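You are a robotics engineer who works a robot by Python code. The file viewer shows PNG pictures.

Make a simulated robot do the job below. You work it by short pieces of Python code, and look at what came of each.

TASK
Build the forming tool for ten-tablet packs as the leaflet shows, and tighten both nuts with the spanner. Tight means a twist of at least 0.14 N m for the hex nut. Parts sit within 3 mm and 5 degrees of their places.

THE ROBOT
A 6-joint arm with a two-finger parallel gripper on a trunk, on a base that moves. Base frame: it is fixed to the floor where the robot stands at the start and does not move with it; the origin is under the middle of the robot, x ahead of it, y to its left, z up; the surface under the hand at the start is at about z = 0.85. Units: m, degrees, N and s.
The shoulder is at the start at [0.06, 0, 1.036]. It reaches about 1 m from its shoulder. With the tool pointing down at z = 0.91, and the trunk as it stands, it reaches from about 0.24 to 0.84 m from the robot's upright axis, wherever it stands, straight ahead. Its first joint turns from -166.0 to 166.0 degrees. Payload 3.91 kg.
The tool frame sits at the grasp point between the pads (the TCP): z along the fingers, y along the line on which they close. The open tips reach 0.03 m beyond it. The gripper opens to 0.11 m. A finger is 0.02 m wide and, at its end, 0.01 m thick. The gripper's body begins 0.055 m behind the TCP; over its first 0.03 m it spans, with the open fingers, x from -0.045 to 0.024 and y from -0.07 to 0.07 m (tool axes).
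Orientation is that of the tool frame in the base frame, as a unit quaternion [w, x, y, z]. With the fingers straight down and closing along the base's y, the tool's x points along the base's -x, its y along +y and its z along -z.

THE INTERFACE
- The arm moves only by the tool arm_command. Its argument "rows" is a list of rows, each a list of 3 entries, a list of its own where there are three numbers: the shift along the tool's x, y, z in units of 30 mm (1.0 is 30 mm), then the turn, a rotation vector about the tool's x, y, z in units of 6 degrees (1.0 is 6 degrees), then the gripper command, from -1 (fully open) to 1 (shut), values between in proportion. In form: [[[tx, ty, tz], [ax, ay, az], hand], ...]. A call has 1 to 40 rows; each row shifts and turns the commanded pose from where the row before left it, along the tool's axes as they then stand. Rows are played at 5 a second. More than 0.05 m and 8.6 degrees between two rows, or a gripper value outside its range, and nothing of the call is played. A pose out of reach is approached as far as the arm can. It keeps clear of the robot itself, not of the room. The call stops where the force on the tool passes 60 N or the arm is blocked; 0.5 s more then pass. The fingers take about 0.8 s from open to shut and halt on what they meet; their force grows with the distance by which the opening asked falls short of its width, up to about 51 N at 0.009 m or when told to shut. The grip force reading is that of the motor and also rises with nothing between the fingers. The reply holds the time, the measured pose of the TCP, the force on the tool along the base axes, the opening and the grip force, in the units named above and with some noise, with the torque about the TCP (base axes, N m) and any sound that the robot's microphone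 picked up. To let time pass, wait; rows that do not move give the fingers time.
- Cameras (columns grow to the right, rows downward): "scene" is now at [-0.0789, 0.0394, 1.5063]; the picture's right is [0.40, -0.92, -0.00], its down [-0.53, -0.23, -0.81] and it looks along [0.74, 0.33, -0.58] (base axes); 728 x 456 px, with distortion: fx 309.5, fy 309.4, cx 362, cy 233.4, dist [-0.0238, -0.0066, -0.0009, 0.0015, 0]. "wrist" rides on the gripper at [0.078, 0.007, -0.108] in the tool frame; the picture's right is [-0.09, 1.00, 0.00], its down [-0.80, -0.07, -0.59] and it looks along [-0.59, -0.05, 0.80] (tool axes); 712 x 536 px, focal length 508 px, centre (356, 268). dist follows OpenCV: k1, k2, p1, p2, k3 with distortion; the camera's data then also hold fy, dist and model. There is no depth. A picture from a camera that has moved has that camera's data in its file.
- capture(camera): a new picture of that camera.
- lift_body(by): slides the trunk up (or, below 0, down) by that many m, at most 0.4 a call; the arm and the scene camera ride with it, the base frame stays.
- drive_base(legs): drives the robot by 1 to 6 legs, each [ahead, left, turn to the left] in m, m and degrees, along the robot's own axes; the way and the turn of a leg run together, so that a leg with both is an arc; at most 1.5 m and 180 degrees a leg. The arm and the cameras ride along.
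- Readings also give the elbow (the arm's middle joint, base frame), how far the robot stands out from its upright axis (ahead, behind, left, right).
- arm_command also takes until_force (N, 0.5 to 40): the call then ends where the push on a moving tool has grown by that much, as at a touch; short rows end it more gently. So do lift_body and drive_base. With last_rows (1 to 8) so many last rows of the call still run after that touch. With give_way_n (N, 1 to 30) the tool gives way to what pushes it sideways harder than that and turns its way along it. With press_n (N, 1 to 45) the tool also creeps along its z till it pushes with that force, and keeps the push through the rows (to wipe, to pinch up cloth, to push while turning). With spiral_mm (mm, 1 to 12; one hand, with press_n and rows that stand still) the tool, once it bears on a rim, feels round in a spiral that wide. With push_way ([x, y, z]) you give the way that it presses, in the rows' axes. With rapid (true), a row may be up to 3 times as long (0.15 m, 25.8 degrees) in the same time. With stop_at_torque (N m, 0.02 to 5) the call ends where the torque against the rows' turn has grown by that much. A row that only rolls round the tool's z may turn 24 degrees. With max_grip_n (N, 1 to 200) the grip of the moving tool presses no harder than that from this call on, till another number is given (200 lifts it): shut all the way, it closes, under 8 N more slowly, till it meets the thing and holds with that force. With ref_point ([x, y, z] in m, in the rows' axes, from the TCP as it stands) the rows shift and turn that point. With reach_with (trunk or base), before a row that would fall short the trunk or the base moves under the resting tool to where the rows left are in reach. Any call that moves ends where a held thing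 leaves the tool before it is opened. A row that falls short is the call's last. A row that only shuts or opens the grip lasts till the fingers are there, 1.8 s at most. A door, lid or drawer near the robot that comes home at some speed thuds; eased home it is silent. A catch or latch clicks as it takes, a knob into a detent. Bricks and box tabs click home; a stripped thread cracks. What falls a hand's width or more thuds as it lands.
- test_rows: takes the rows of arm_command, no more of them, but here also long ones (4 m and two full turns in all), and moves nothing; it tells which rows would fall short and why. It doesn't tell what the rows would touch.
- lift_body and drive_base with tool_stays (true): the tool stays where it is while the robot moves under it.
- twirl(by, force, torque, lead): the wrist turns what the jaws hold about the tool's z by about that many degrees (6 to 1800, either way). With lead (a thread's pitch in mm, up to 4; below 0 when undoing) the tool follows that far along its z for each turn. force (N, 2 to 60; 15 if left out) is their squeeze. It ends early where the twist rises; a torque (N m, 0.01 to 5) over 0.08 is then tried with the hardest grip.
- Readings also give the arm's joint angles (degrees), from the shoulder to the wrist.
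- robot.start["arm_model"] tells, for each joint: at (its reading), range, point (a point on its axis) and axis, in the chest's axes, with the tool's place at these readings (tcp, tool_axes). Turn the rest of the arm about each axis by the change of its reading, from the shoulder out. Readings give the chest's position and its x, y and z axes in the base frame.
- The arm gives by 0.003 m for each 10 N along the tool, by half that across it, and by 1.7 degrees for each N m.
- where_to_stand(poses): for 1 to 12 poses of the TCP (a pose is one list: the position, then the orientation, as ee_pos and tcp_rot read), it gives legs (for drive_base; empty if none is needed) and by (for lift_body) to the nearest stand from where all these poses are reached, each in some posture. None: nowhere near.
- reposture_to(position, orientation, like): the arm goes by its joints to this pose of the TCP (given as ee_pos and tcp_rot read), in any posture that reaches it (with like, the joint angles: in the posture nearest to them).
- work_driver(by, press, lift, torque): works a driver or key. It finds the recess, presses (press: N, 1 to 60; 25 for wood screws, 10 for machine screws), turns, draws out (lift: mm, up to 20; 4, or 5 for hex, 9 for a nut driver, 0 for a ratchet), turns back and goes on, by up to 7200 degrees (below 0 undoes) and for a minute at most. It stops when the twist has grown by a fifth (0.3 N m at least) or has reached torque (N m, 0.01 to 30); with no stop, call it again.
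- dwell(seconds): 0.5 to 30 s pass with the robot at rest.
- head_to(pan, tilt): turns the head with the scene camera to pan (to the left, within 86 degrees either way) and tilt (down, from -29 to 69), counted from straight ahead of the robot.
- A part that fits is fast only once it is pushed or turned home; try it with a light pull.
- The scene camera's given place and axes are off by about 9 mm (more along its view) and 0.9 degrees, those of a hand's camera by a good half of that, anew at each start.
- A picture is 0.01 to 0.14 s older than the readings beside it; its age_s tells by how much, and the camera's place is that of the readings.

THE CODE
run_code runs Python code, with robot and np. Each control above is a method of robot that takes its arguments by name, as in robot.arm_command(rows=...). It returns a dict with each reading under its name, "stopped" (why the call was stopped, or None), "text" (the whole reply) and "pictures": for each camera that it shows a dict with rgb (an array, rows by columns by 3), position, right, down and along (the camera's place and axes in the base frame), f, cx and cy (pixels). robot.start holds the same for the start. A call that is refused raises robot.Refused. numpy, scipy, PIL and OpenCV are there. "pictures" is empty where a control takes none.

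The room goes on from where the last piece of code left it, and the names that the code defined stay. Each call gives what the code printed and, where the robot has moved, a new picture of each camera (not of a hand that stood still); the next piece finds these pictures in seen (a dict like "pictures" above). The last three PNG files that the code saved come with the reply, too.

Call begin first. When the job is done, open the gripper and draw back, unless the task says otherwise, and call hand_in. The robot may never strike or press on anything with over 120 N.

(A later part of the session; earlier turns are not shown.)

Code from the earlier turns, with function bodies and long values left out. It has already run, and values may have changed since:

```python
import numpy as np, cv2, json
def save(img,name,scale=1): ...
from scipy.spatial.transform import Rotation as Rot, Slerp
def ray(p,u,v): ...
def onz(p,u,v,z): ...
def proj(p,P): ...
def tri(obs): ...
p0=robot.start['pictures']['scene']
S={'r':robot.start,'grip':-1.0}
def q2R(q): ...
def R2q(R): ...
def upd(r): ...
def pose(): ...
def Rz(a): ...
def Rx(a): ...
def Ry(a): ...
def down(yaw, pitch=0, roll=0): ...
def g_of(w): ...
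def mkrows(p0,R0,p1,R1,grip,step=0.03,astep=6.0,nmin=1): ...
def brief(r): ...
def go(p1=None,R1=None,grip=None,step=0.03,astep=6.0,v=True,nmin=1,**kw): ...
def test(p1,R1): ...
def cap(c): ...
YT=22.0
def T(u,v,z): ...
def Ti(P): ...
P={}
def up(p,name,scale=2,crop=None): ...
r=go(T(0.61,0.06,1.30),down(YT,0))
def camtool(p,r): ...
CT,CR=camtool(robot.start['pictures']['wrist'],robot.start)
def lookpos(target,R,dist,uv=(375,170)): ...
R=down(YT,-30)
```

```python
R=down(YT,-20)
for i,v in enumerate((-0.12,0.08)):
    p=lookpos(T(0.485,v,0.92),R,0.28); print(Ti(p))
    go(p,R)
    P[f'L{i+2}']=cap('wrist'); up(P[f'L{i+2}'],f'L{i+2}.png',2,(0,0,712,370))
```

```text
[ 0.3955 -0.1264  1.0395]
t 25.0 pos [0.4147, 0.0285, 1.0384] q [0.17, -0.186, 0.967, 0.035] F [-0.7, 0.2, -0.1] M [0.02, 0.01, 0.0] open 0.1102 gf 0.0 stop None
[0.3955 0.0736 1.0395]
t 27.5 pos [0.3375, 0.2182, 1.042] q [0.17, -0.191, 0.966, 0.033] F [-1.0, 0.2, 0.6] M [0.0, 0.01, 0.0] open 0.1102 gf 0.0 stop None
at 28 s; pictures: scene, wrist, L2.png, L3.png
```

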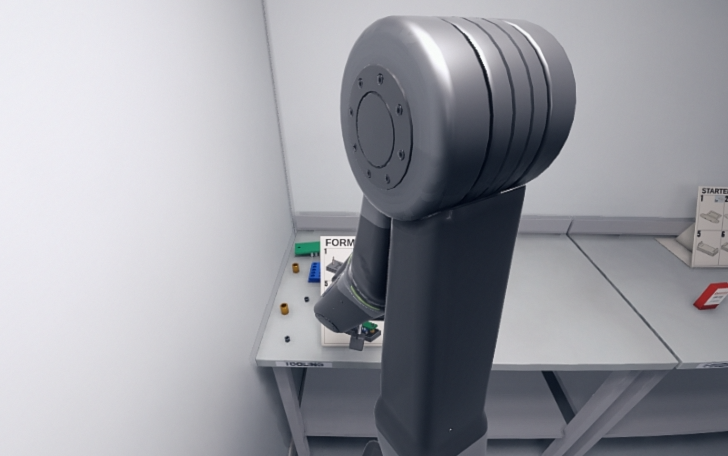

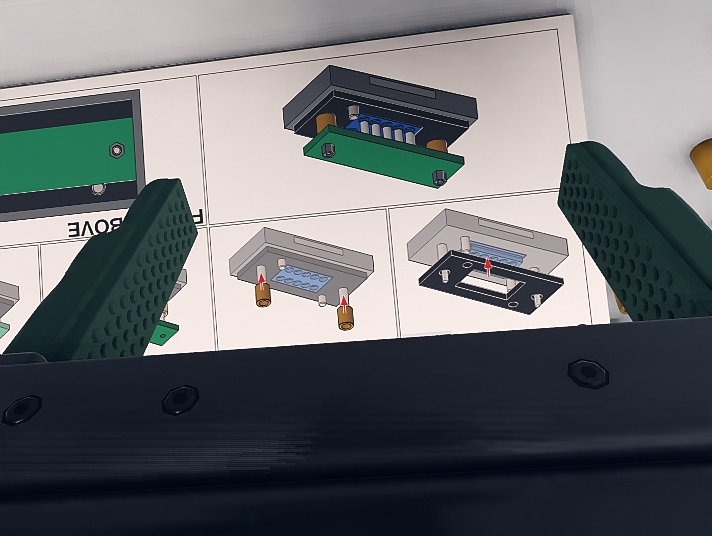

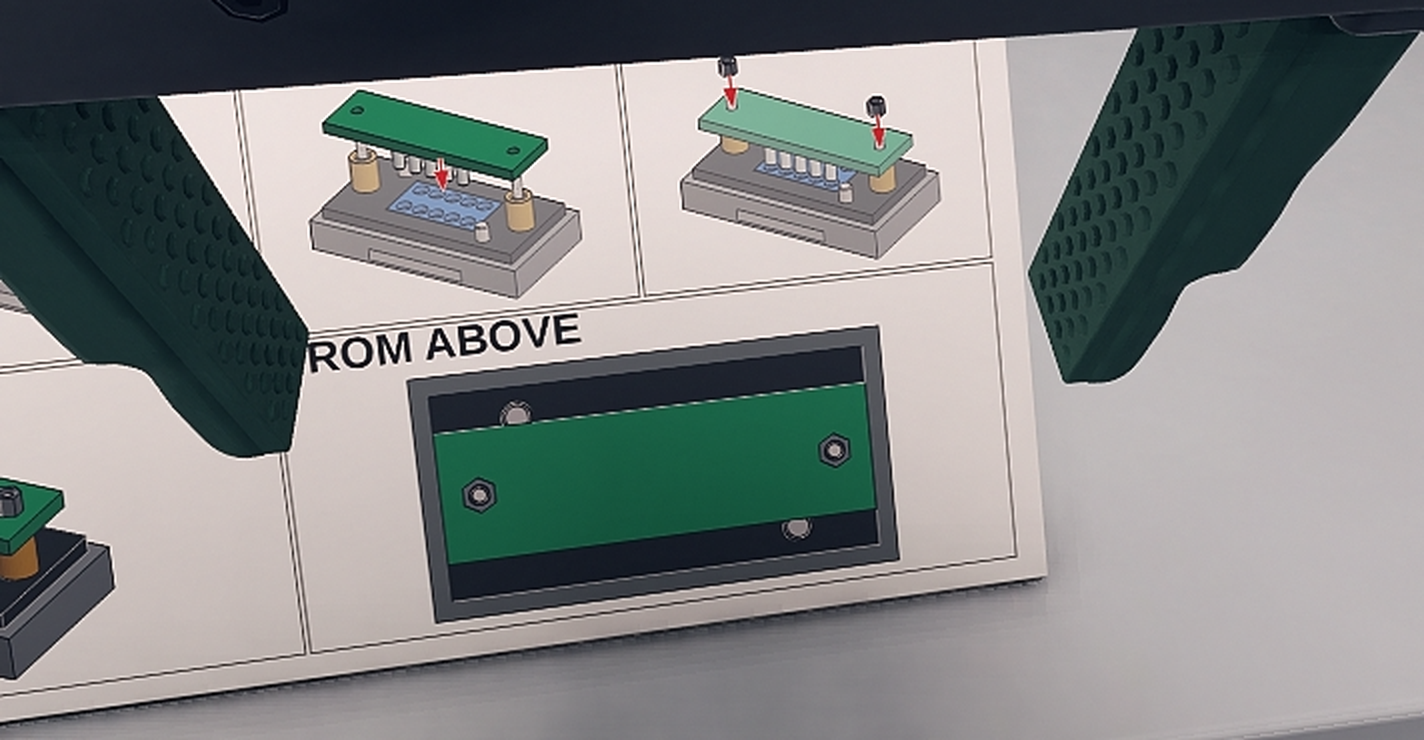

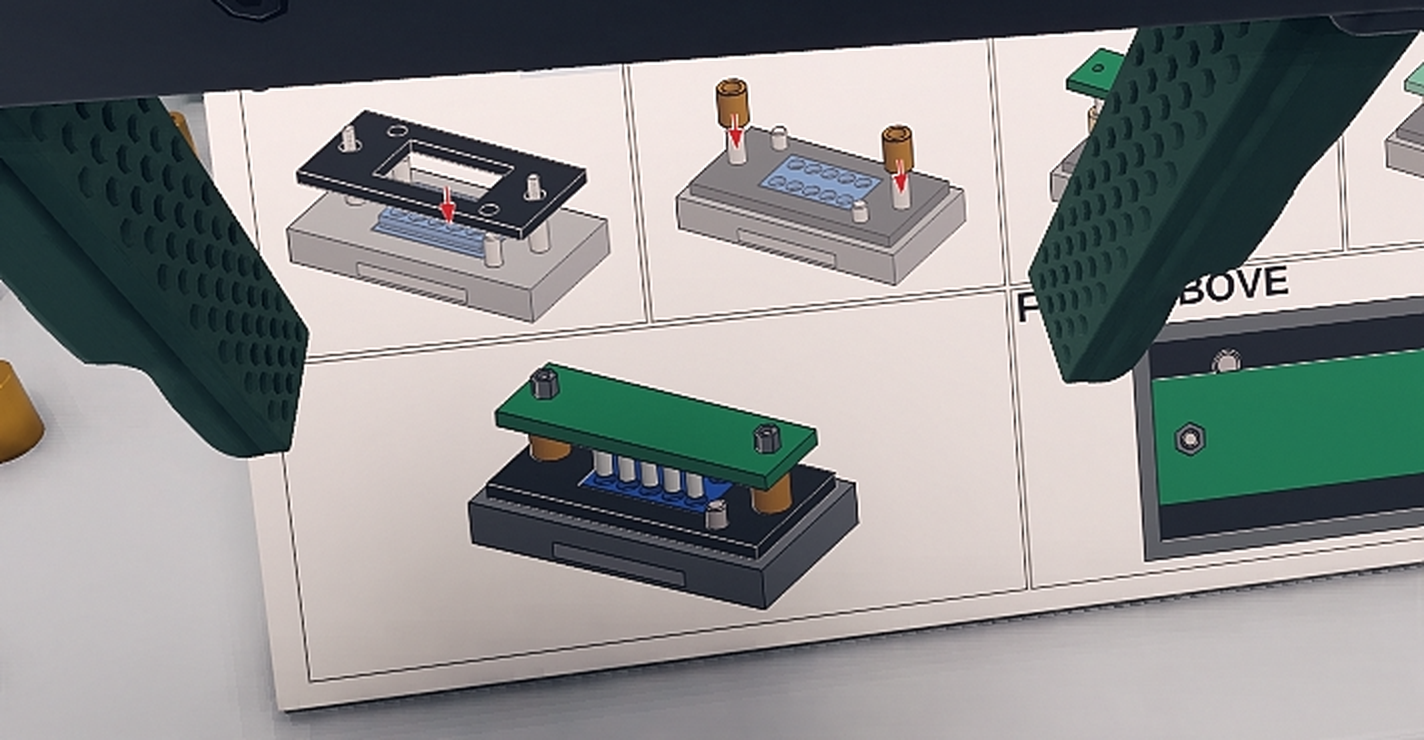

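```python
def unf(X,Y,scale=2,crop=(0,0,712,370)): return crop[2]-X/scale-0.5, crop[3]-Y/scale-0.5
print('BL',Ti(onz(P['L3'],*unf(281,711),0.853)))
print('BR',Ti(onz(P['L2'],*unf(1047,577),0.853)))
def t2(n,obs):
    X,e=tri(obs); print(n,Ti(X),e); return X
t2('TL',[(P['b'],*unf(175,706)),(p0,321,207)])
t2('TR',[(P['a'],279,100),(seen['scene'],479,237)])
t2('base hole FR',[(P['a'],537,108),(P['b'],310,109)])
t2('base hole BL',[(P['a'],638,154),(P['b'],422,153)])
t2('post R top',[(P['a'],531,162),(P['b'],292,163)])
t2('post L top',[(P['a'],693,145),(P['b'],446,148)])
t2('dowel1 top',[(P['a'],476,275),(P['b'],290,272)])
t2('dowel2 top',[(P['a'],474,312),(P['b'],298,306)])
t2('shim hole',[(P['a'],316,200),(P['b'],120,198)])
t2('frame hole',[(P['a'],418,262),(P['b'],233,257)])
t2('rack corner',[(P['a'],255,167),(P['b'],58,166)])
t2('rack corner2',[(P['a'],379,129),(P['b'],171,129)])
t2('spanner jaw',[(P['a'],487,212),(P['b'],296,209)])
t2('base corner',[(P['a'],491,185),(P['b'],284,183)])
for n,(u,v,z) in dict(blue=(544,108,0.87),sleeve2=(621,119,0.88),greenhole=(479,229,0.89),greenc=(468,250,0.89),greenc2=(462,210,0.89),ring=(416,193,0.857),wallback=(400,310,0.85),wallleft=(640,175,0.85),wallleft2=(665,60,0.85)).items():
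    print(n,Ti(onz(P['b'],u,v,z)))
```

```text
BL [0.4464 0.1942 0.853 ]
BR [ 0.4643 -0.2257  0.853 ]
TL [0.5975 0.1931 1.1175] [array([-14.3,  -1.3]), array([-2.6, -1.2])]
TR [ 0.6133 -0.2261  1.1093] [array([-10.1,  -2.7]), array([-2.3, -0.4])]
base hole FR [0.7107 0.0015 0.8806] [array([-0. ,  2.3]), array([-0.2, -2.2])]
base hole BL [0.7719 0.1182 0.8763] [array([-0.,  2.]), array([-0.1, -1.9])]
post R top [ 0.744  -0.0167  0.9381] [array([0., 2.]), array([-0.2, -2. ])]
post L top [0.7406 0.1358 0.9373] [array([-0.1,  2.8]), array([-0.2, -2.8])]
dowel1 top [ 0.9137 -0.0525  0.8876] [array([0.3, 2.7]), array([-0.2, -2.7])]
dowel2 top [ 0.9748 -0.0519  0.8846] [array([0.2, 1.9]), array([-0.1, -1.9])]
shim hole [ 0.8006 -0.2404  0.8716] [array([0.2, 2. ]), array([-0.3, -2. ])]
frame hole [ 0.8931 -0.1236  0.8776] [array([0.1, 1.5]), array([-0.1, -1.5])]
rack corner [ 0.7611 -0.3077  0.8549] [array([0.3, 2.2]), array([-0.5, -2.2])]
rack corner2 [ 0.7288 -0.1616  0.8533] [array([0.2, 2.4]), array([-0.4, -2.3])]
spanner jaw [ 0.8422 -0.0366  0.8553] [array([0.1, 2. ]), array([-0.2, -2. ])]
base corner [ 0.7935 -0.0402  0.8808] [array([0.1, 1.8]), array([-0.2, -1.7])]
blue [0.7369 0.2489 0.87  ]
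sleeve2 [0.752  0.3283 0.88  ]
greenhole [0.8713 0.1841 0.89  ]
greenc [0.9009 0.1723 0.89  ]
greenc2 [0.8433 0.1628 0.89  ]
ring [0.8343 0.1124 0.857 ]
wallback [1.0274 0.0865 0.85  ]
wallleft [0.8365 0.3809 0.85  ]
wallleft2 [0.7038 0.3748 0.85  ]
at 28 s; pictures: none, as the robot has not moved
```

```python
go(T(0.40,0.05,1.25),down(YT,-15))
go(T(0.50,-0.30,1.25),down(0,0))
upd(robot.head_to(pan=30,tilt=69))
p=cap('scene'); save(p['rgb'],'base.png',1.5); P['sbase']=p
print(S['r']['text'])
```

```text
t 29.4 pos [0.3509, 0.1955, 1.2471] q [0.128, -0.185, 0.974, 0.022] F [0.2, 0.7, -0.1] M [-0.01, 0.0, -0.01] open 0.1102 gf 0.1 stop None
t 33.1 pos [0.5796, -0.0893, 1.2497] q [-0.003, -0.001, 1.0, 0.001] F [0.4, 0.2, 0.5] M [-0.01, -0.01, 0.02] open 0.1102 gf 0.1 stop None
time_s: 34.5
ee_pos: [0.5796, -0.0893, 1.2497]
tcp_rot: [-0.003, -0.001, 1.0, 0.001]
force: [-0.2, 0.4, -0.1]
moment: [0.02, -0.01, -0.01]
opening: 0.1102
gripper_force: 0.1
joint angles: [2.6, 28.9, 0.0, 62.6, 0.2, 88.7, -2.8]
elbow: [0.2259, -0.0074, 1.5138]
trunk travel left (down, up): [-0.531, 0.009]
robot x, y, heading: [-0.0005, 0.0011, -0.1]
stands out: [0.625, 0.28, 0.28, 0.28]
chest position: [0.0006, 0.0004, 1.1154]
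chest axes: [[1.0, 0.0, -0.0011], [0.0, 1.0, 0.0001], [0.0011, -0.0001, 1.0]]
head pan, tilt: [30.0, 68.8]
at 34 s; pictures: scene, wrist, base.png
```

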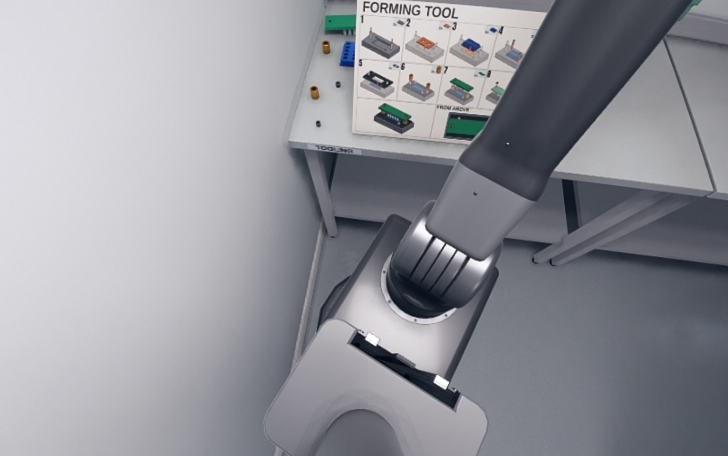

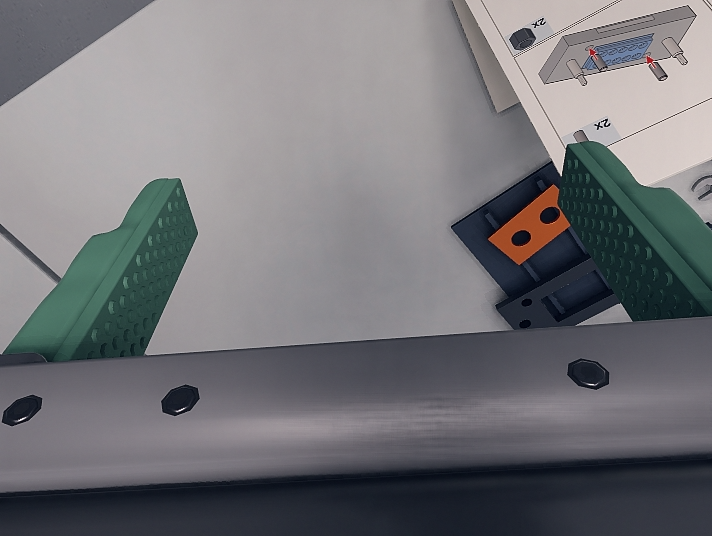

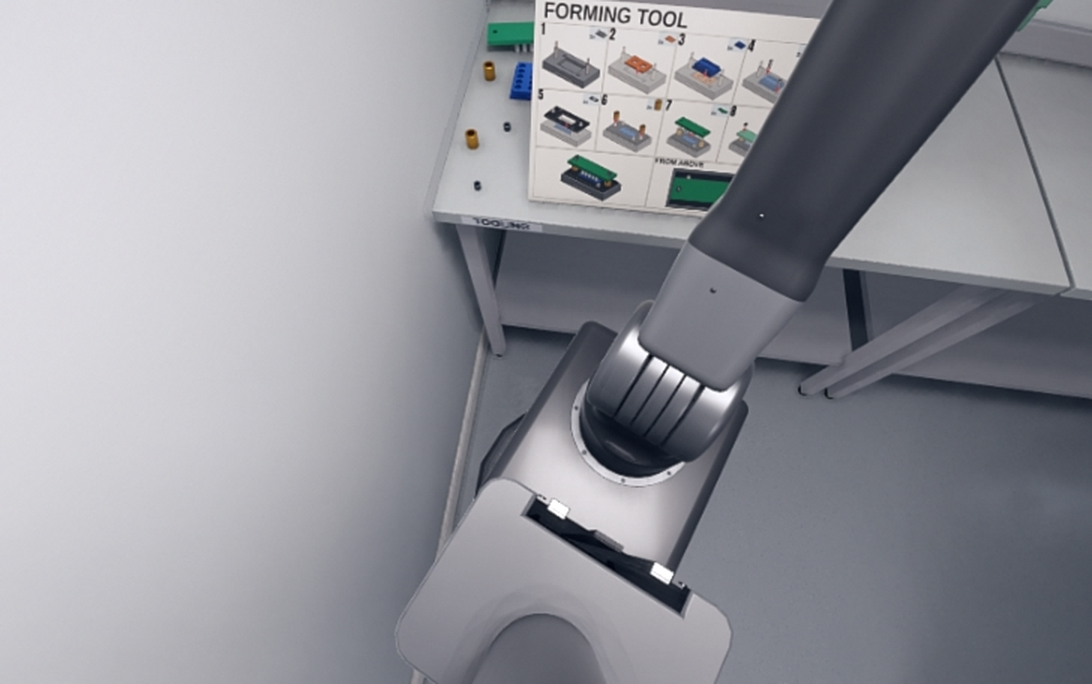

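```python
go([0.42,-0.36,1.25],down(-35))
r=go([0.16,-0.50,1.22],down(-70))
upd(robot.head_to(pan=-62,tilt=22))
p=cap('scene'); save(p['rgb'][60:400,180:560],'h0.png',3); P['h0']=(p,S['r'])
r=go([0.16,-0.50,1.22],down(-160))
p=cap('scene'); save(p['rgb'][60:400,180:560],'h1.png',3); P['h1']=(p,S['r'])
print(r['text'])
```

```text
t 37.6 pos [0.419, -0.3621, 1.2495] q [0.002, 0.298, 0.955, 0.004] F [-0.7, 0.0, -0.1] M [0.01, 0.0, -0.03] open 0.1102 gf 0.0 stop None
t 40.7 pos [0.1605, -0.4968, 1.2216] q [0.002, 0.573, 0.82, -0.004] F [-0.6, 0.4, 0.5] M [0.01, 0.01, -0.01] open 0.1102 gf 0.1 stop None
t 46.3 pos [0.1618, -0.5015, 1.2184] q [0.0, 0.985, 0.171, 0.001] F [-0.2, -0.9, 0.8] M [0.0, 0.0, 0.0] open 0.1102 gf 0.3 stop None
time_s: 46.3
ee_pos: [0.1618, -0.5015, 1.2184]
tcp_rot: [0.0, 0.985, 0.171, 0.001]
force: [-0.2, -0.9, 0.8]
moment: [0.0, 0.0, 0.0]
opening: 0.1102
gripper_force: 0.3
joint angles: [71.2, 27.4, 0.0, 69.8, -0.1, 82.8, 89.1]
elbow: [0.1079, -0.1471, 1.518]
joints allow a turn about the tool's z of: [80.0, -260.0]
trunk travel left (down, up): [-0.531, 0.009]
robot x, y, heading: [-0.0005, 0.0011, -0.1]
stands out: [0.28, 0.28, 0.28, 0.57]
chest position: [0.0002, -0.0019, 1.1135]
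chest axes: [[1.0, 0.0, 0.0001], [0.0, 1.0, 0.0016], [-0.0001, -0.0016, 1.0]]
head pan, tilt: [-62.0, 22.0]
at 46 s; pictures: scene, wrist, h0.png, h1.png
```

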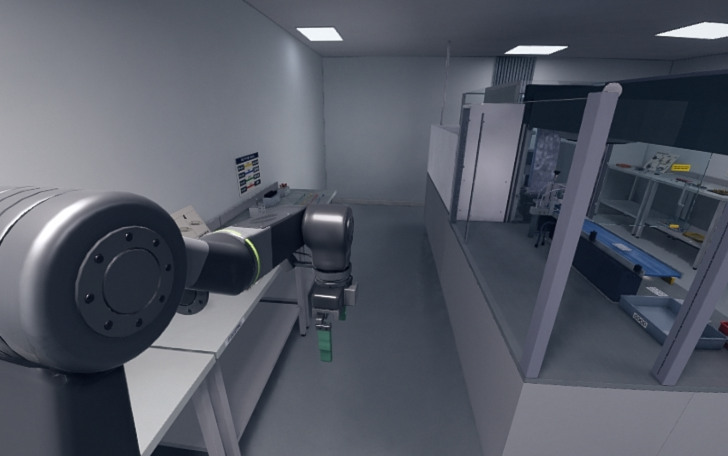

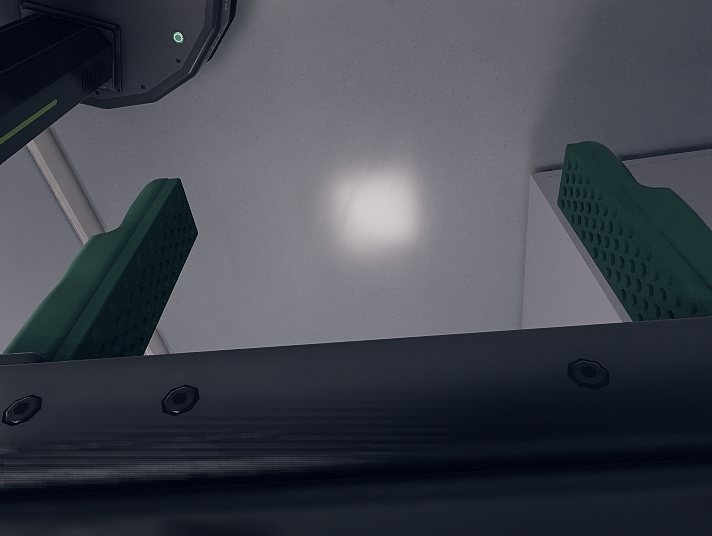

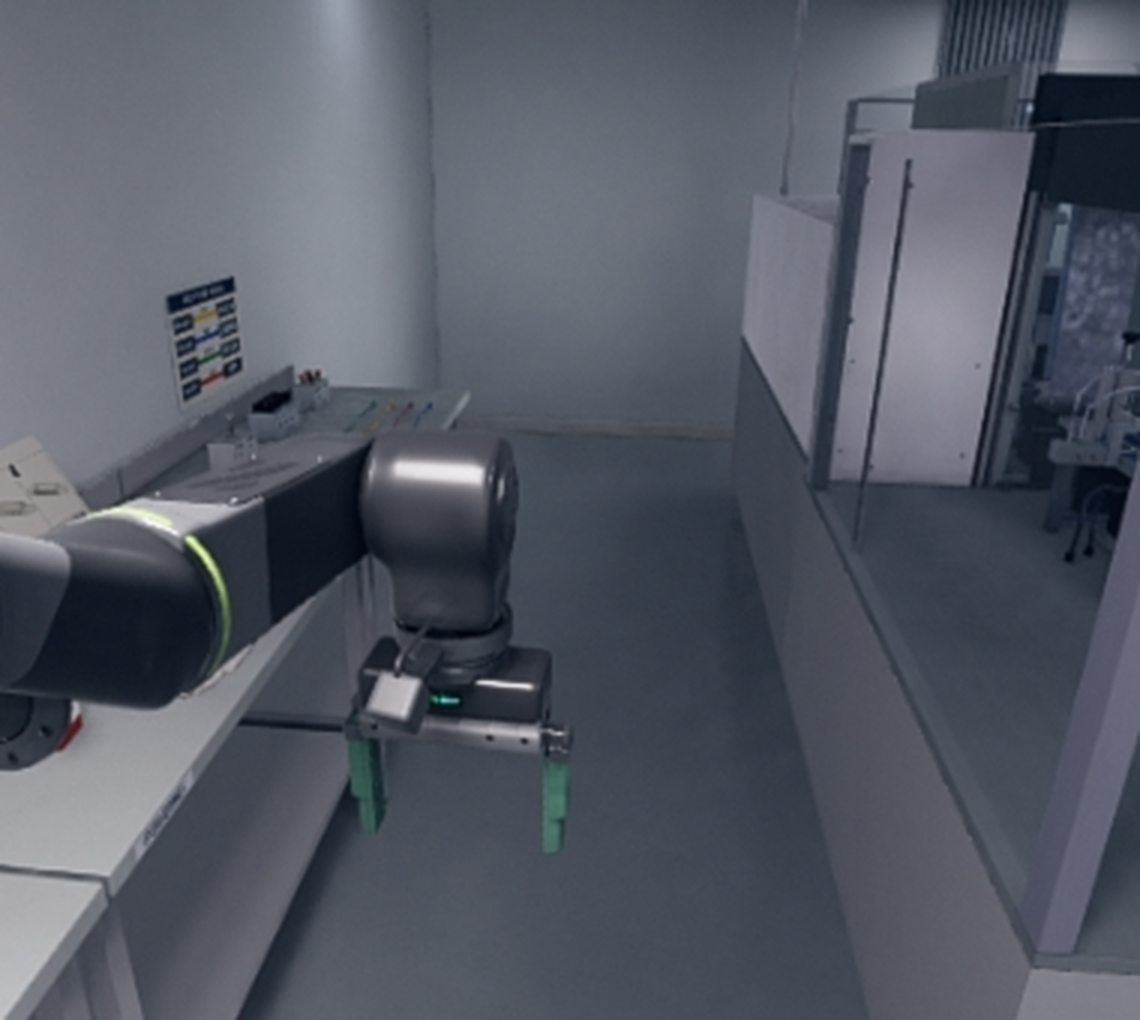

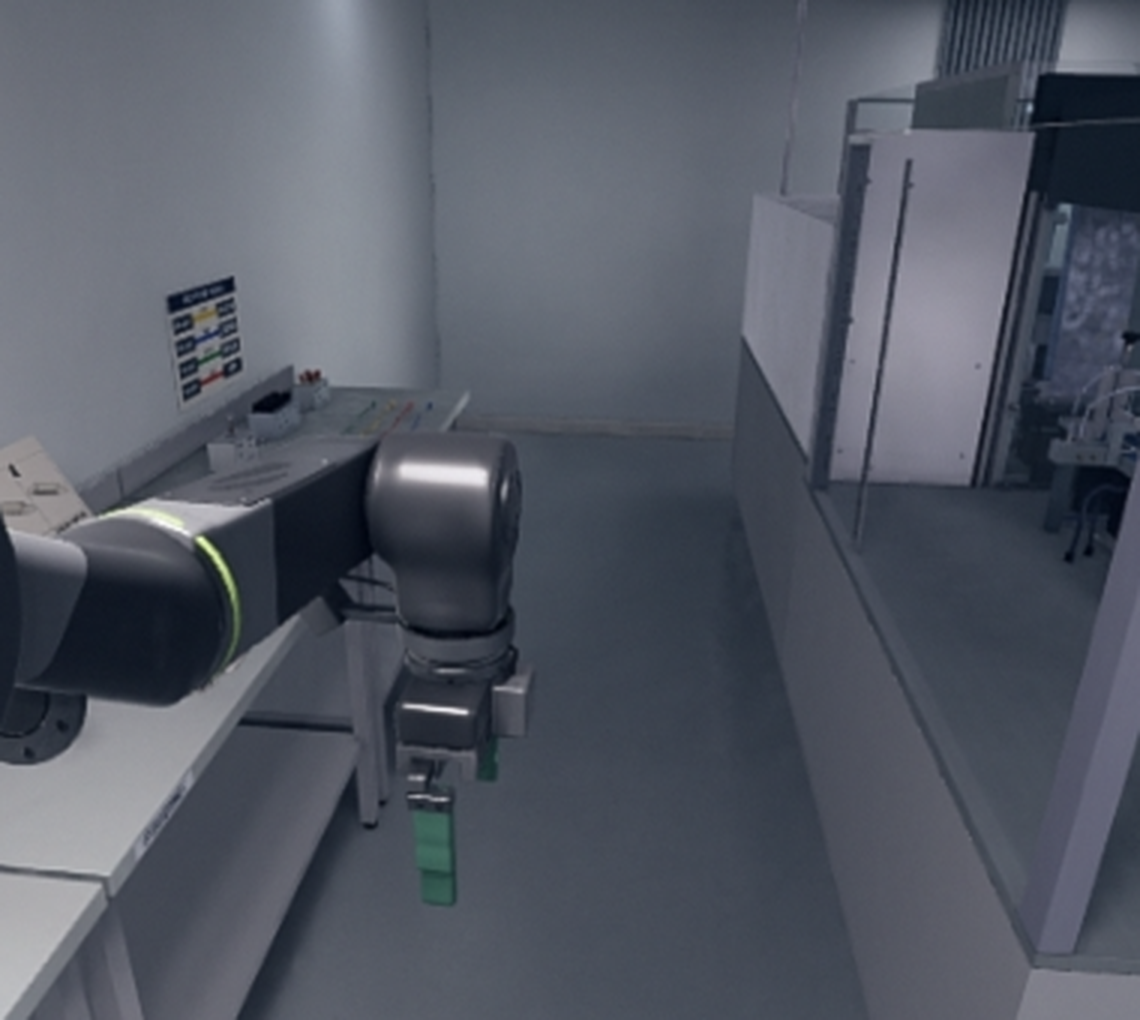

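```python
AM=robot.start['arm_model']
JI=[0,1,3,4,5,6]
q_at=np.array(AM['at']);PT=np.array(AM['point']);AX=np.array(AM['axis'],float)
TCP0=np.array(AM['tcp']);TA0=np.array(AM['tool_axes']).T
RNG=np.array(AM['range'])
def chest(r):
    return np.array(r['chest position']),np.array(r['chest axes']).T
def fk_all(q,ch):
    M=np.eye(4);M[:3,:3]=ch[1];M[:3,3]=ch[0];out=[]
    for j in JI:
        a=AX[j]/np.linalg.norm(AX[j]);R=Rot.from_rotvec(a*np.radians(q[j]-q_at[j])).as_matrix()
        E=np.eye(4);E[:3,:3]=R;E[:3,3]=PT[j]-R@PT[j];M=M@E;out.append(M)
    return out
def fk(q,ch):
    M=fk_all(q,ch)[-1];return M[:3,:3]@TCP0+M[:3,3],M[:3,:3]@TA0
for k in ('h0','h1'):
    r=P[k][1];p,R=fk(r['joint angles'],chest(r));print(p,r['ee_pos'],np.degrees(Rot.from_matrix(R.T@q2R(r['tcp_rot'])).as_rotvec()))
a4=AX[4]/np.linalg.norm(AX[4]);a5=AX[5]/np.linalg.norm(AX[5])
W4=PT[4]+a4*((PT[5]-PT[4])@a4)
def seg(a,b,n,r0,r1=None):
    r1=r0 if r1 is None else r1
    return [np.r_[a+(b-a)*t,r0+(r1-r0)*t] for t in np.linspace(0,1,n)]
SPH={1:seg(PT[1],PT[3],8,0.06),2:seg(PT[3]-a5*0.02,PT[3]+a5*0.02,2,0.065)+seg(PT[3],PT[4],4,0.045),
     3:seg(PT[4],PT[4]+a4*0.06,3,0.048)+seg(PT[4]+a4*0.08,W4,8,0.042,0.04),
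     4:seg(W4,PT[5]-a5*0.005,4,0.042)+seg(PT[5],PT[5]+np.array([0,0,-0.08]),4,0.042,0.035)}
def toolsph(w=0.11):
    L=[]
    for y in np.linspace(-0.058,0.058,7):
        for x in (-0.03,0.008):
            for z in (-0.07,-0.095): L.append([x,y,z,0.018])
    L+= [[0.078,0.007,-0.112,0.026],[0.05,0.007,-0.13,0.018]]
    for s in (-1,1):
        for z in (-0.05,-0.03,-0.01,0.005,0.02): L.append([0,s*(w/2+0.007),z,0.011])
    return np.array(L)
def spheres(q,ch,w=0.11):
    Ms=fk_all(q,ch);out=[]
    for k,L in SPH.items():
        L=np.array(L);M=Ms[k];out.append(np.c_[L[:,:3]@M[:3,:3].T+M[:3,3],L[:,3],np.full(len(L),k)])
    p,R=fk(q,ch);L=toolsph(w);out.append(np.c_[L[:,:3]@R.T+p,L[:,3],np.full(len(L),5)])
    return np.vstack(out)
for k in ('h0','h1'):
    p,r=P[k];img=cv2.resize(p['rgb'],None,fx=3,fy=3,interpolation=cv2.INTER_CUBIC)
    for s in spheres(r['joint angles'],chest(r)):
        d=(s[:3]-p['position'])@p['along']
        if d<0.3 or s[4]<3: continue
        uv=proj(p,s[:3])[0]*3+1;cv2.circle(img,(int(uv[0]),int(uv[1])),int(s[3]*p['f']/d*3),(255,255,0),1)
    save(img[500:1150,500:1200],k+'o.png',1.5)
```

```text
[ 0.1587 -0.4965  1.2214] [0.1593, -0.4962, 1.2229] [ 0.0185 -0.0095  0.0328]
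[ 0.1599 -0.5007  1.2182] [0.1618, -0.5015, 1.2184] [-0.0801  0.1286  0.0197]
at 46 s; pictures: h0o.png, h1o.png
```

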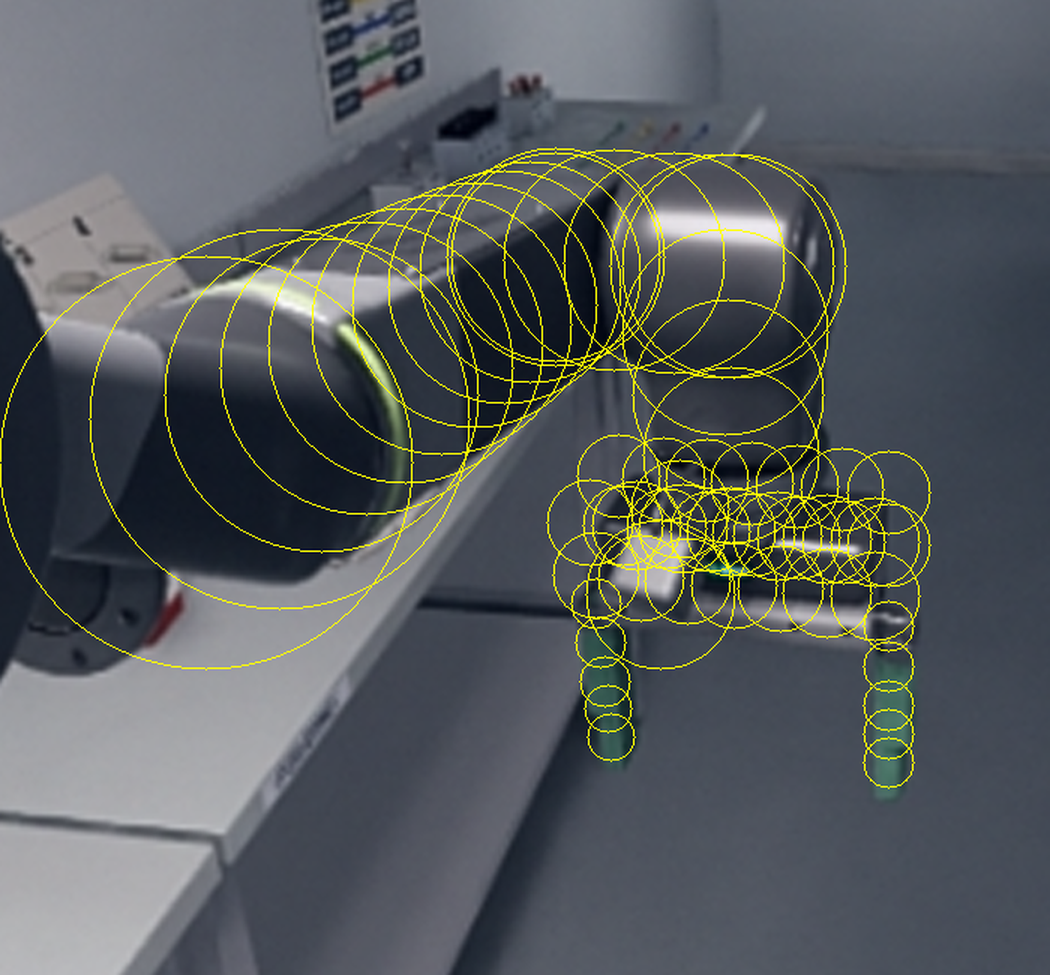

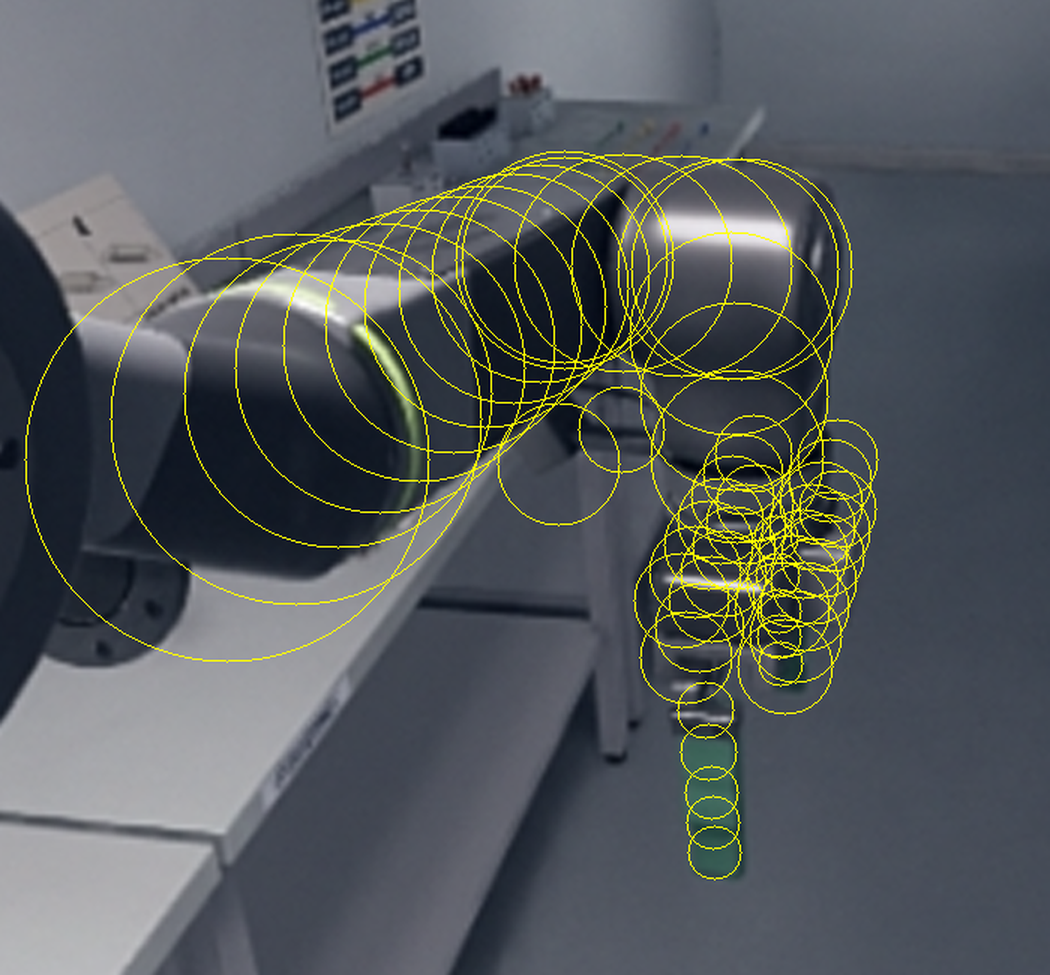

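```python
def toolsph(w=0.11):
    L=[]
    for y in np.linspace(-0.056,0.056,7):
        for x in (-0.028,0.008):
            for z in (-0.072,-0.095): L.append([x,y,z,0.018])
    L+= [[0.084,0.007,-0.117,0.027],[0.05,0.007,-0.13,0.018]]
    for s in (-1,1):
        for z in (-0.05,-0.03,-0.01,0.005,0.02): L.append([0,s*(w/2+0.007),z,0.011])
    return np.array(L)
go([0.16,-0.50,1.22],down(-40),astep=8)
r=go([0.25,-0.50,1.15],down(90),astep=8)
P['u0']=cap('wrist'); up(P['u0'],'u0.png',2,(0,0,712,370))
r=go([0.45,-0.45,1.15],down(100),astep=8)
P['u1']=cap('wrist'); up(P['u1'],'u1.png',2,(0,0,712,370))
```

```text
t 50.0 pos [0.1599, -0.4994, 1.2199] q [-0.001, 0.341, 0.94, 0.004] F [-0.4, -0.6, -0.2] M [-0.02, 0.01, 0.01] open 0.1102 gf 0.1 stop None
t 54.0 pos [0.2492, -0.5007, 1.1496] q [0.004, 0.707, -0.707, 0.0] F [0.0, 1.0, 0.3] M [0.0, -0.01, 0.01] open 0.1102 gf 0.1 stop None
t 56.5 pos [0.4489, -0.4471, 1.152] q [-0.004, 0.765, -0.645, -0.001] F [0.6, 0.0, 0.5] M [0.04, -0.01, 0.05] open 0.1102 gf 0.1 stop None
at 57 s; pictures: scene, wrist, u0.png, u1.png
```

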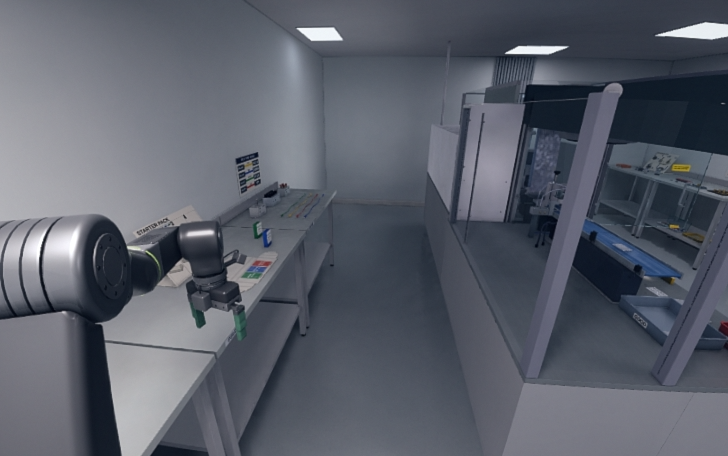

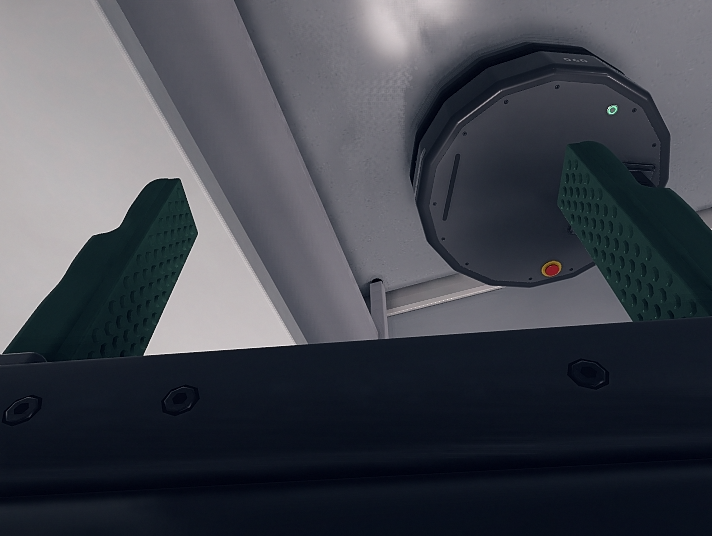

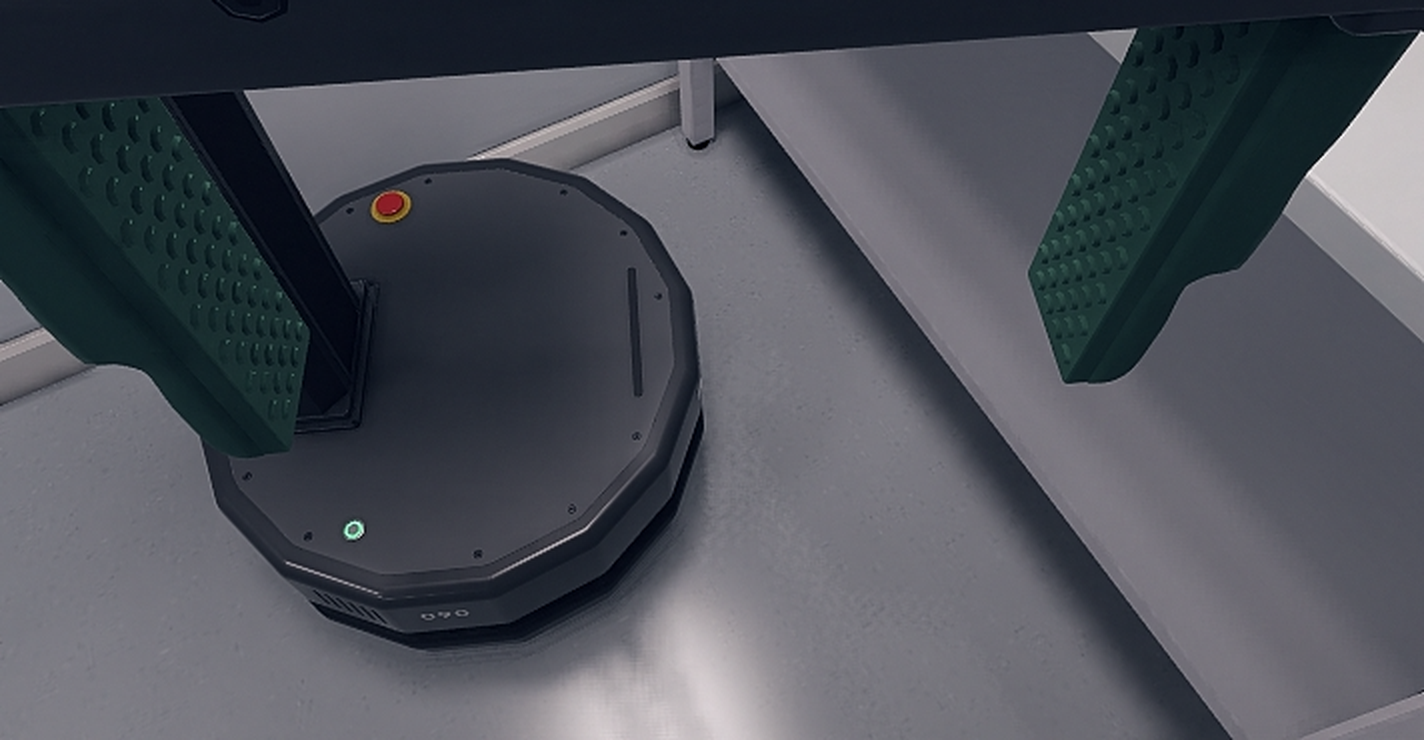

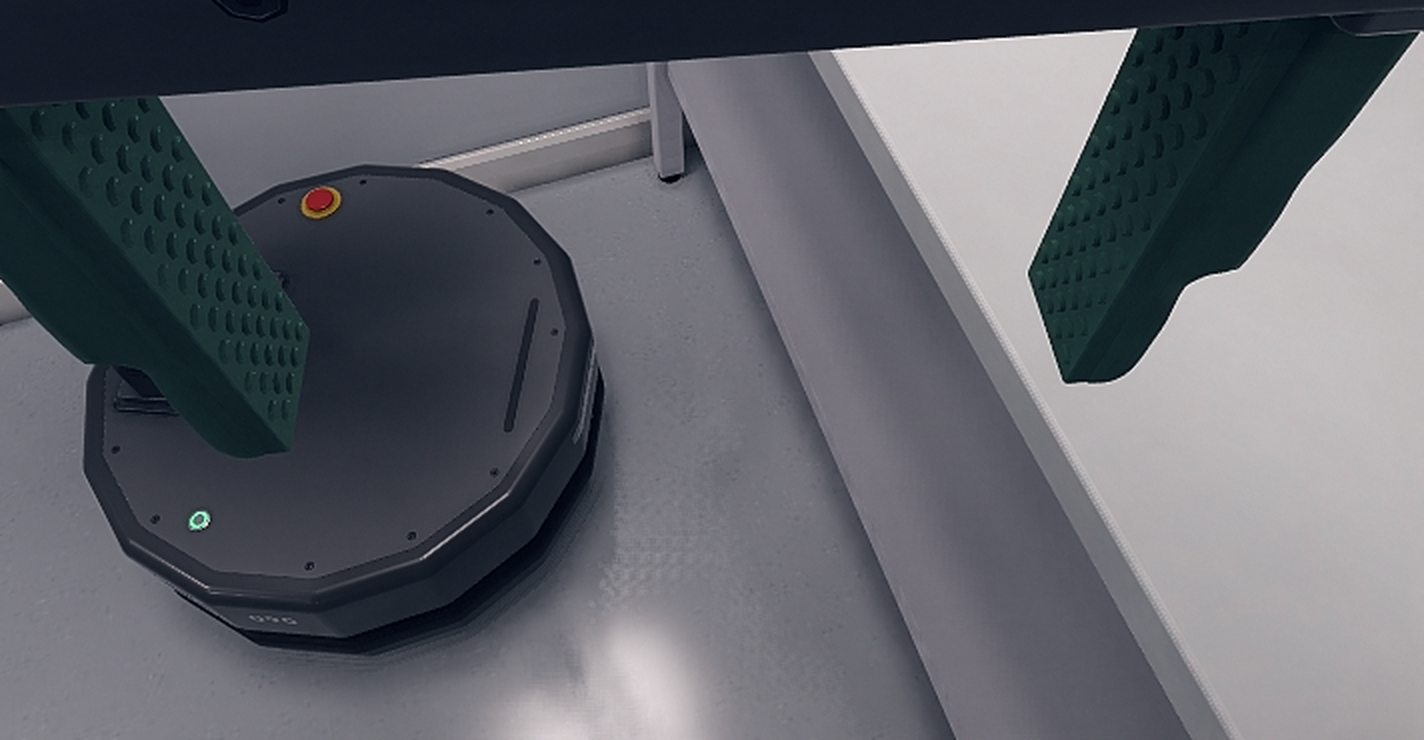

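```python
def plane(p,a,b):
    o,d1=ray(p,*a);o,d2=ray(p,*b);n=np.cross(d1,d2);return n/np.linalg.norm(n),o
def line2(pl1,pl2,v):
    A=np.array([pl1[0],pl2[0],T(0,1,0)]);b=[pl1[0]@pl1[1],pl2[0]@pl2[1],v];return Ti(np.linalg.solve(A,b))
s0=plane(P['u0'],unf(716,64),unf(1230,738)); s1=plane(P['u1'],unf(685,115),unf(955,738))
print('shelf',line2(s0,s1,0.2),line2(s0,s1,-0.4))
t2('leg foot',[(P['u0'],*unf(698,148)),(P['u1'],*unf(670,181))])
t2('estop',[(P['u0'],*unf(390,204)),(P['u1'],*unf(320,200))])
t2('led',[(P['u0'],*unf(353,530)),(P['u1'],*unf(199,520))])
for X,Y in [(833,52),(1238,738)]: print('edge',Ti(onz(P['u1'],*unf(X,Y),0.85)))
for X,Y in [(1310,178),(1420,268)]: print('edge',Ti(onz(P['u0'],*unf(X,Y),0.85)))
for z in (0.86,0.9,0.935):
    print(z,[onz(P['sbase'],X/1.5,Y/1.5,z)[:2] for X,Y in [(590,322),(748,405),(572,415),(630,487)]])
for X,Y in [(0,405),(680,128)]: print('skirting',Ti(onz(P['u0'],*unf(X,Y),0.0)))
```

```text
shelf [0.471  0.2    0.2127] [ 0.4798 -0.4     0.2348]
leg foot [ 0.4658  0.3329 -0.0402] [array([-0.1, -0.5]), array([0.1, 0.5])]
estop [-0.0133  0.2175  0.2444] [array([-0.1, -0.4]), array([0.1, 0.4])]
led [-0.1629 -0.1601  0.2432] [array([-0. , -0.4]), array([0. , 0.4])]
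edge [ 0.4141 -0.2842  0.85  ]
edge [ 0.4259 -0.6536  0.85  ]
edge [ 0.42   -0.4826  0.85  ]
edge [ 0.4252 -0.5459  0.85  ]
0.86 [array([0.19  , 0.1205]), array([ 0.1878, -0.1491]), array([0.0426, 0.0725]), array([-0.0072, -0.0479])]
0.9 [array([0.1719, 0.1152]), array([ 0.1699, -0.1385]), array([0.0333, 0.07  ]), array([-0.0136, -0.0433])]
0.935 [array([0.1561, 0.1105]), array([ 0.1542, -0.1292]), array([0.0251, 0.0678]), array([-0.0192, -0.0393])]
skirting [-0.5824  0.3353  0.    ]
skirting [0.4449 0.3561 0.    ]
at 57 s; pictures: none, as the robot has not moved
```

```python
T22=lambda u,v,z: Rz(22)@np.array([u,v,z],float)
YT=23.7
for n,x in dict(BL=(0.4464,0.1942,0.853),BR=(0.4643,-0.2257,0.853),TL=(0.5975,0.1931,1.1175),TR=(0.6133,-0.2261,1.1093),postR=(0.744,-0.0167,0.938),postL=(0.7406,0.1358,0.9373),d1=(0.9137,-0.0525,0.8876),d2=(0.9748,-0.0519,0.8846),shim=(0.79,-0.225,0.87),frame=(0.91,-0.19,0.877),blue=(0.7369,0.2489,0.87),sl2=(0.752,0.3283,0.88),sl1=(0.572,0.316,0.85),n1=(0.470,0.284,0.85),n2=(0.62,0.254,0.85),green=(0.885,0.26,0.89),wall=(0.8365,0.3809,0.85),wall2=(0.7038,0.3748,0.85),back=(1.0274,0.0865,0.85),shelf=(0.471,0.2,0.2),shelf2=(0.48,-0.4,0.2)).items(): print(n,Ti(T22(*x)))
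def ik(p,R,ch,q0,it=60):
    q=np.array(q0,float).copy()
    for i in range(it):
        Ms=fk_all(q,ch);M=Ms[-1];pp=M[:3,:3]@TCP0+M[:3,3];RR=M[:3,:3]@TA0
        e=np.r_[p-pp,Rot.from_matrix(R@RR.T).as_rotvec()*0.3]
        if np.linalg.norm(e)<2e-5: break
        J=np.zeros((6,6))
        for k,j in enumerate(JI):
            a=Ms[k][:3,:3]@AX[j];o=Ms[k][:3,:3]@PT[j]+Ms[k][:3,3]
            J[:3,k]=np.cross(a,pp-o);J[3:,k]=a*0.3
        dq=np.degrees(J.T@np.linalg.solve(J@J.T+1e-5*np.eye(6),e))
        m=np.abs(dq).max()
        if m>15: dq*=15/m
        q[JI]+=dq; q=np.clip(q,RNG[:,0],RNG[:,1])
    return q,np.linalg.norm(e)
LEAF=dict(poly=np.array([[0.452,0.85],[0.600,1.118],[0.610,1.113],[0.64,0.85]]),v0=-0.245,v1=0.181)
WALL=dict(left=0.352,back=1.06)
def dpoly(pt,poly):
    d=np.full(len(pt),1e9);inside=np.ones(len(pt),bool)
    for i in range(len(poly)):
        a,b=poly[i],poly[(i+1)%len(poly)];t=np.clip((pt-a)@(b-a)/((b-a)@(b-a)),0,1)
        d=np.minimum(d,np.linalg.norm(pt-a-np.outer(t,b-a),axis=1))
        inside&=((b-a)[0]*(pt-a)[:,1]-(b-a)[1]*(pt-a)[:,0])<0
    return np.where(inside,0,d)
def clear(q,ch,w=0.11):
    s=spheres(q,ch,w);X=s[:,:3]@Rz(YT);r=s[:,3]
    d2=dpoly(X[:,[0,2]],LEAF['poly']);dv=np.maximum(0,np.maximum(LEAF['v0']-X[:,1],X[:,1]-LEAF['v1']))
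    dl=np.hypot(d2,dv)-r;dw=WALL['left']-X[:,1]-r;db=WALL['back']-X[:,0]-r
    return dict(leaf=(round(dl.min(),3),int(s[dl.argmin(),4])),left=(round(dw.min(),3),int(s[dw.argmin(),4])),back=round(db.min(),3))
def chest_at(u,v,head=None,z=1.122):
    return T(u,v,z),Rz(YT if head is None else head)
def seed(p,R,ch):
    d=ch[1].T@(p-ch[0]);a=np.degrees(np.arctan2(d[1],d[0]-0.06))
    x=ch[1].T@R[:,1];yaw=np.degrees(np.arctan2(-x[0],x[1]))
    return np.array([-a-6,35,0,70,0,75,(a+6-yaw+180)%360-180])
def chk(p,R,ch,w=0.11):
    q,e=ik(np.array(p),R,ch,seed(np.array(p),R,ch));return np.round(q),round(e,4),clear(q,ch,w)
ch=chest_at(0.16,-0.02)
for n,(u,v,z,yaw,pit) in dict(base=(0.743,0.038,0.91,0,0),base90=(0.743,0.038,0.91,90,0),baseM90=(0.743,0.038,0.91,-90,0),holeF=(0.71,-0.02,0.92,0,0),d1=(0.912,-0.08,0.9,0,0),d2=(0.973,-0.08,0.9,0,0),d2p=(0.973,-0.08,0.9,0,-15),shim=(0.783,-0.248,0.895,0,0),frame=(0.904,-0.217,0.895,-75,0),blue=(0.744,0.227,0.89,0,0),sp=(0.84,0.02,0.882,-90,0),green=(0.89,0.23,0.905,-90,0)).items():
    print(n,*chk(T(u,v,z),down(YT+yaw,pit),ch))
```

```text
BL [0.452  0.1809 0.853 ]
BR [ 0.4574 -0.2394  0.853 ]
TL [0.603  0.1753 1.1175]
TR [ 0.6063 -0.2442  1.1093]
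postR [ 0.7432 -0.0388  0.938 ]
postL [0.7443 0.1138 0.9373]
d1 [ 0.9117 -0.0796  0.8876]
d2 [ 0.9728 -0.0808  0.8846]
shim [ 0.783  -0.2483  0.87  ]
frame [ 0.904  -0.2169  0.877 ]
blue [0.744  0.2269 0.87  ]
sl2 [0.7614 0.3058 0.88  ]
sl1 [0.5811 0.2989 0.85  ]
n1 [0.4782 0.2699 0.85  ]
n2 [0.6273 0.2355 0.85  ]
green [0.8923 0.2336 0.89  ]
wall [0.8474 0.3559 0.85  ]
wall2 [0.7146 0.3538 0.85  ]
back [1.0295 0.056  0.85  ]
shelf [0.4767 0.1859 0.2   ]
shelf2 [ 0.4679 -0.4141  0.2   ]
base [-13.  54.   0.  84.   0.  42.  13.] 0.0 {'leaf': (np.float64(0.012), 5), 'left': (np.float64(0.209), 4), 'back': np.float64(0.271)}
base90 [-13.  54.   0.  84.   0.  42. -77.] 0.0 {'leaf': (np.float64(0.034), 5), 'left': (np.float64(0.209), 4), 'back': np.float64(0.243)}
baseM90 [-13.  54.   0.  84.   0.  42. 103.] 0.0 {'leaf': (np.float64(0.034), 5), 'left': (np.float64(0.203), 5), 'back': np.float64(0.243)}
holeF [-8. 50.  0. 91.  0. 39.  8.] 0.0 {'leaf': (np.float64(-0.02), 5), 'left': (np.float64(0.247), 2), 'back': np.float64(0.304)}
d1 [-0. 71.  0. 45. -0. 64.  0.] 0.0 {'leaf': (np.float64(0.081), 3), 'left': (np.float64(0.284), 2), 'back': np.float64(0.102)}
d2 [-0. 81.  0. 23. -0. 76.  0.] 0.0 {'leaf': (np.float64(0.049), 1), 'left': (np.float64(0.284), 2), 'back': np.float64(0.041)}
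d2p [-0. 73.  0. 42. -0. 50.  0.] 0.0 {'leaf': (np.float64(0.077), 3), 'left': (np.float64(0.284), 2), 'back': np.float64(0.061)}
shim [ 16.  62.   0.  67.  -0.  51. -16.] 0.0 {'leaf': (np.float64(0.05), 5), 'left': (np.float64(0.312), 1), 'back': np.float64(0.217)}
frame [11. 74.  0. 40. -0. 67. 64.] 0.0 {'leaf': (np.float64(0.072), 3), 'left': (np.float64(0.312), 1), 'back': np.float64(0.077)}
blue [-32.  60.   0.  73.   0.  47.  32.] 0.0 {'leaf': (np.float64(0.038), 5), 'left': (np.float64(0.028), 4), 'back': np.float64(0.27)}
sp [-10.  65.   0.  64.   0.  52. 100.] 0.0 {'leaf': (np.float64(0.069), 3), 'left': (np.float64(0.221), 5), 'back': np.float64(0.146)}
green [-26.  74.   0.  39.   0.  68. 116.] 0.0 {'leaf': (np.float64(0.053), 3), 'left': (np.float64(0.011), 5), 'back': np.float64(0.096)}
at 57 s; pictures: none, as the robot has not moved
```

```python
go([0.45,-0.40,1.28],down(0),astep=8)
r=upd(robot.drive_base(legs=[[0,0,23.8],[0.15,-0.03,0]])); print(r['text'])
upd(robot.head_to(pan=5,tilt=45))
print(Ti([*S['r']['robot x, y, heading'][:2],0]))
```

```text
t 59.6 pos [0.4523, -0.3996, 1.2781] q [-0.001, 0.0, 1.0, -0.003] F [-0.3, -1.8, -0.4] M [0.03, -0.07, 0.01] open 0.1102 gf 0.1 stop None
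time_s: 62.7
ee_pos: [0.7269, -0.1425, 1.2792]
tcp_rot: [-0.001, -0.214, 0.977, -0.003]
force: [-0.2, -0.3, -1.3]
moment: [-0.02, -0.03, 0.03]
opening: 0.1102
gripper_force: 0.0
joint angles: [38.7, 32.8, 0.0, 52.3, -0.4, 94.8, -39.0]
elbow: [0.3888, 0.0126, 1.5035]
trunk travel left (down, up): [-0.529, 0.011]
robot x, y, heading: [0.1488, 0.0325, 24.2]
stands out: [0.541, 0.28, 0.28, 0.47]
chest position: [0.1504, 0.0336, 1.1143]
chest axes: [[0.9104, 0.4137, -0.0008], [-0.4137, 0.9104, 0.0012], [0.0012, -0.0008, 1.0]]
head pan, tilt: [-62.0, 22.0]
[ 0.1494 -0.0301  0.    ]
at 64 s; pictures: scene, wrist
```

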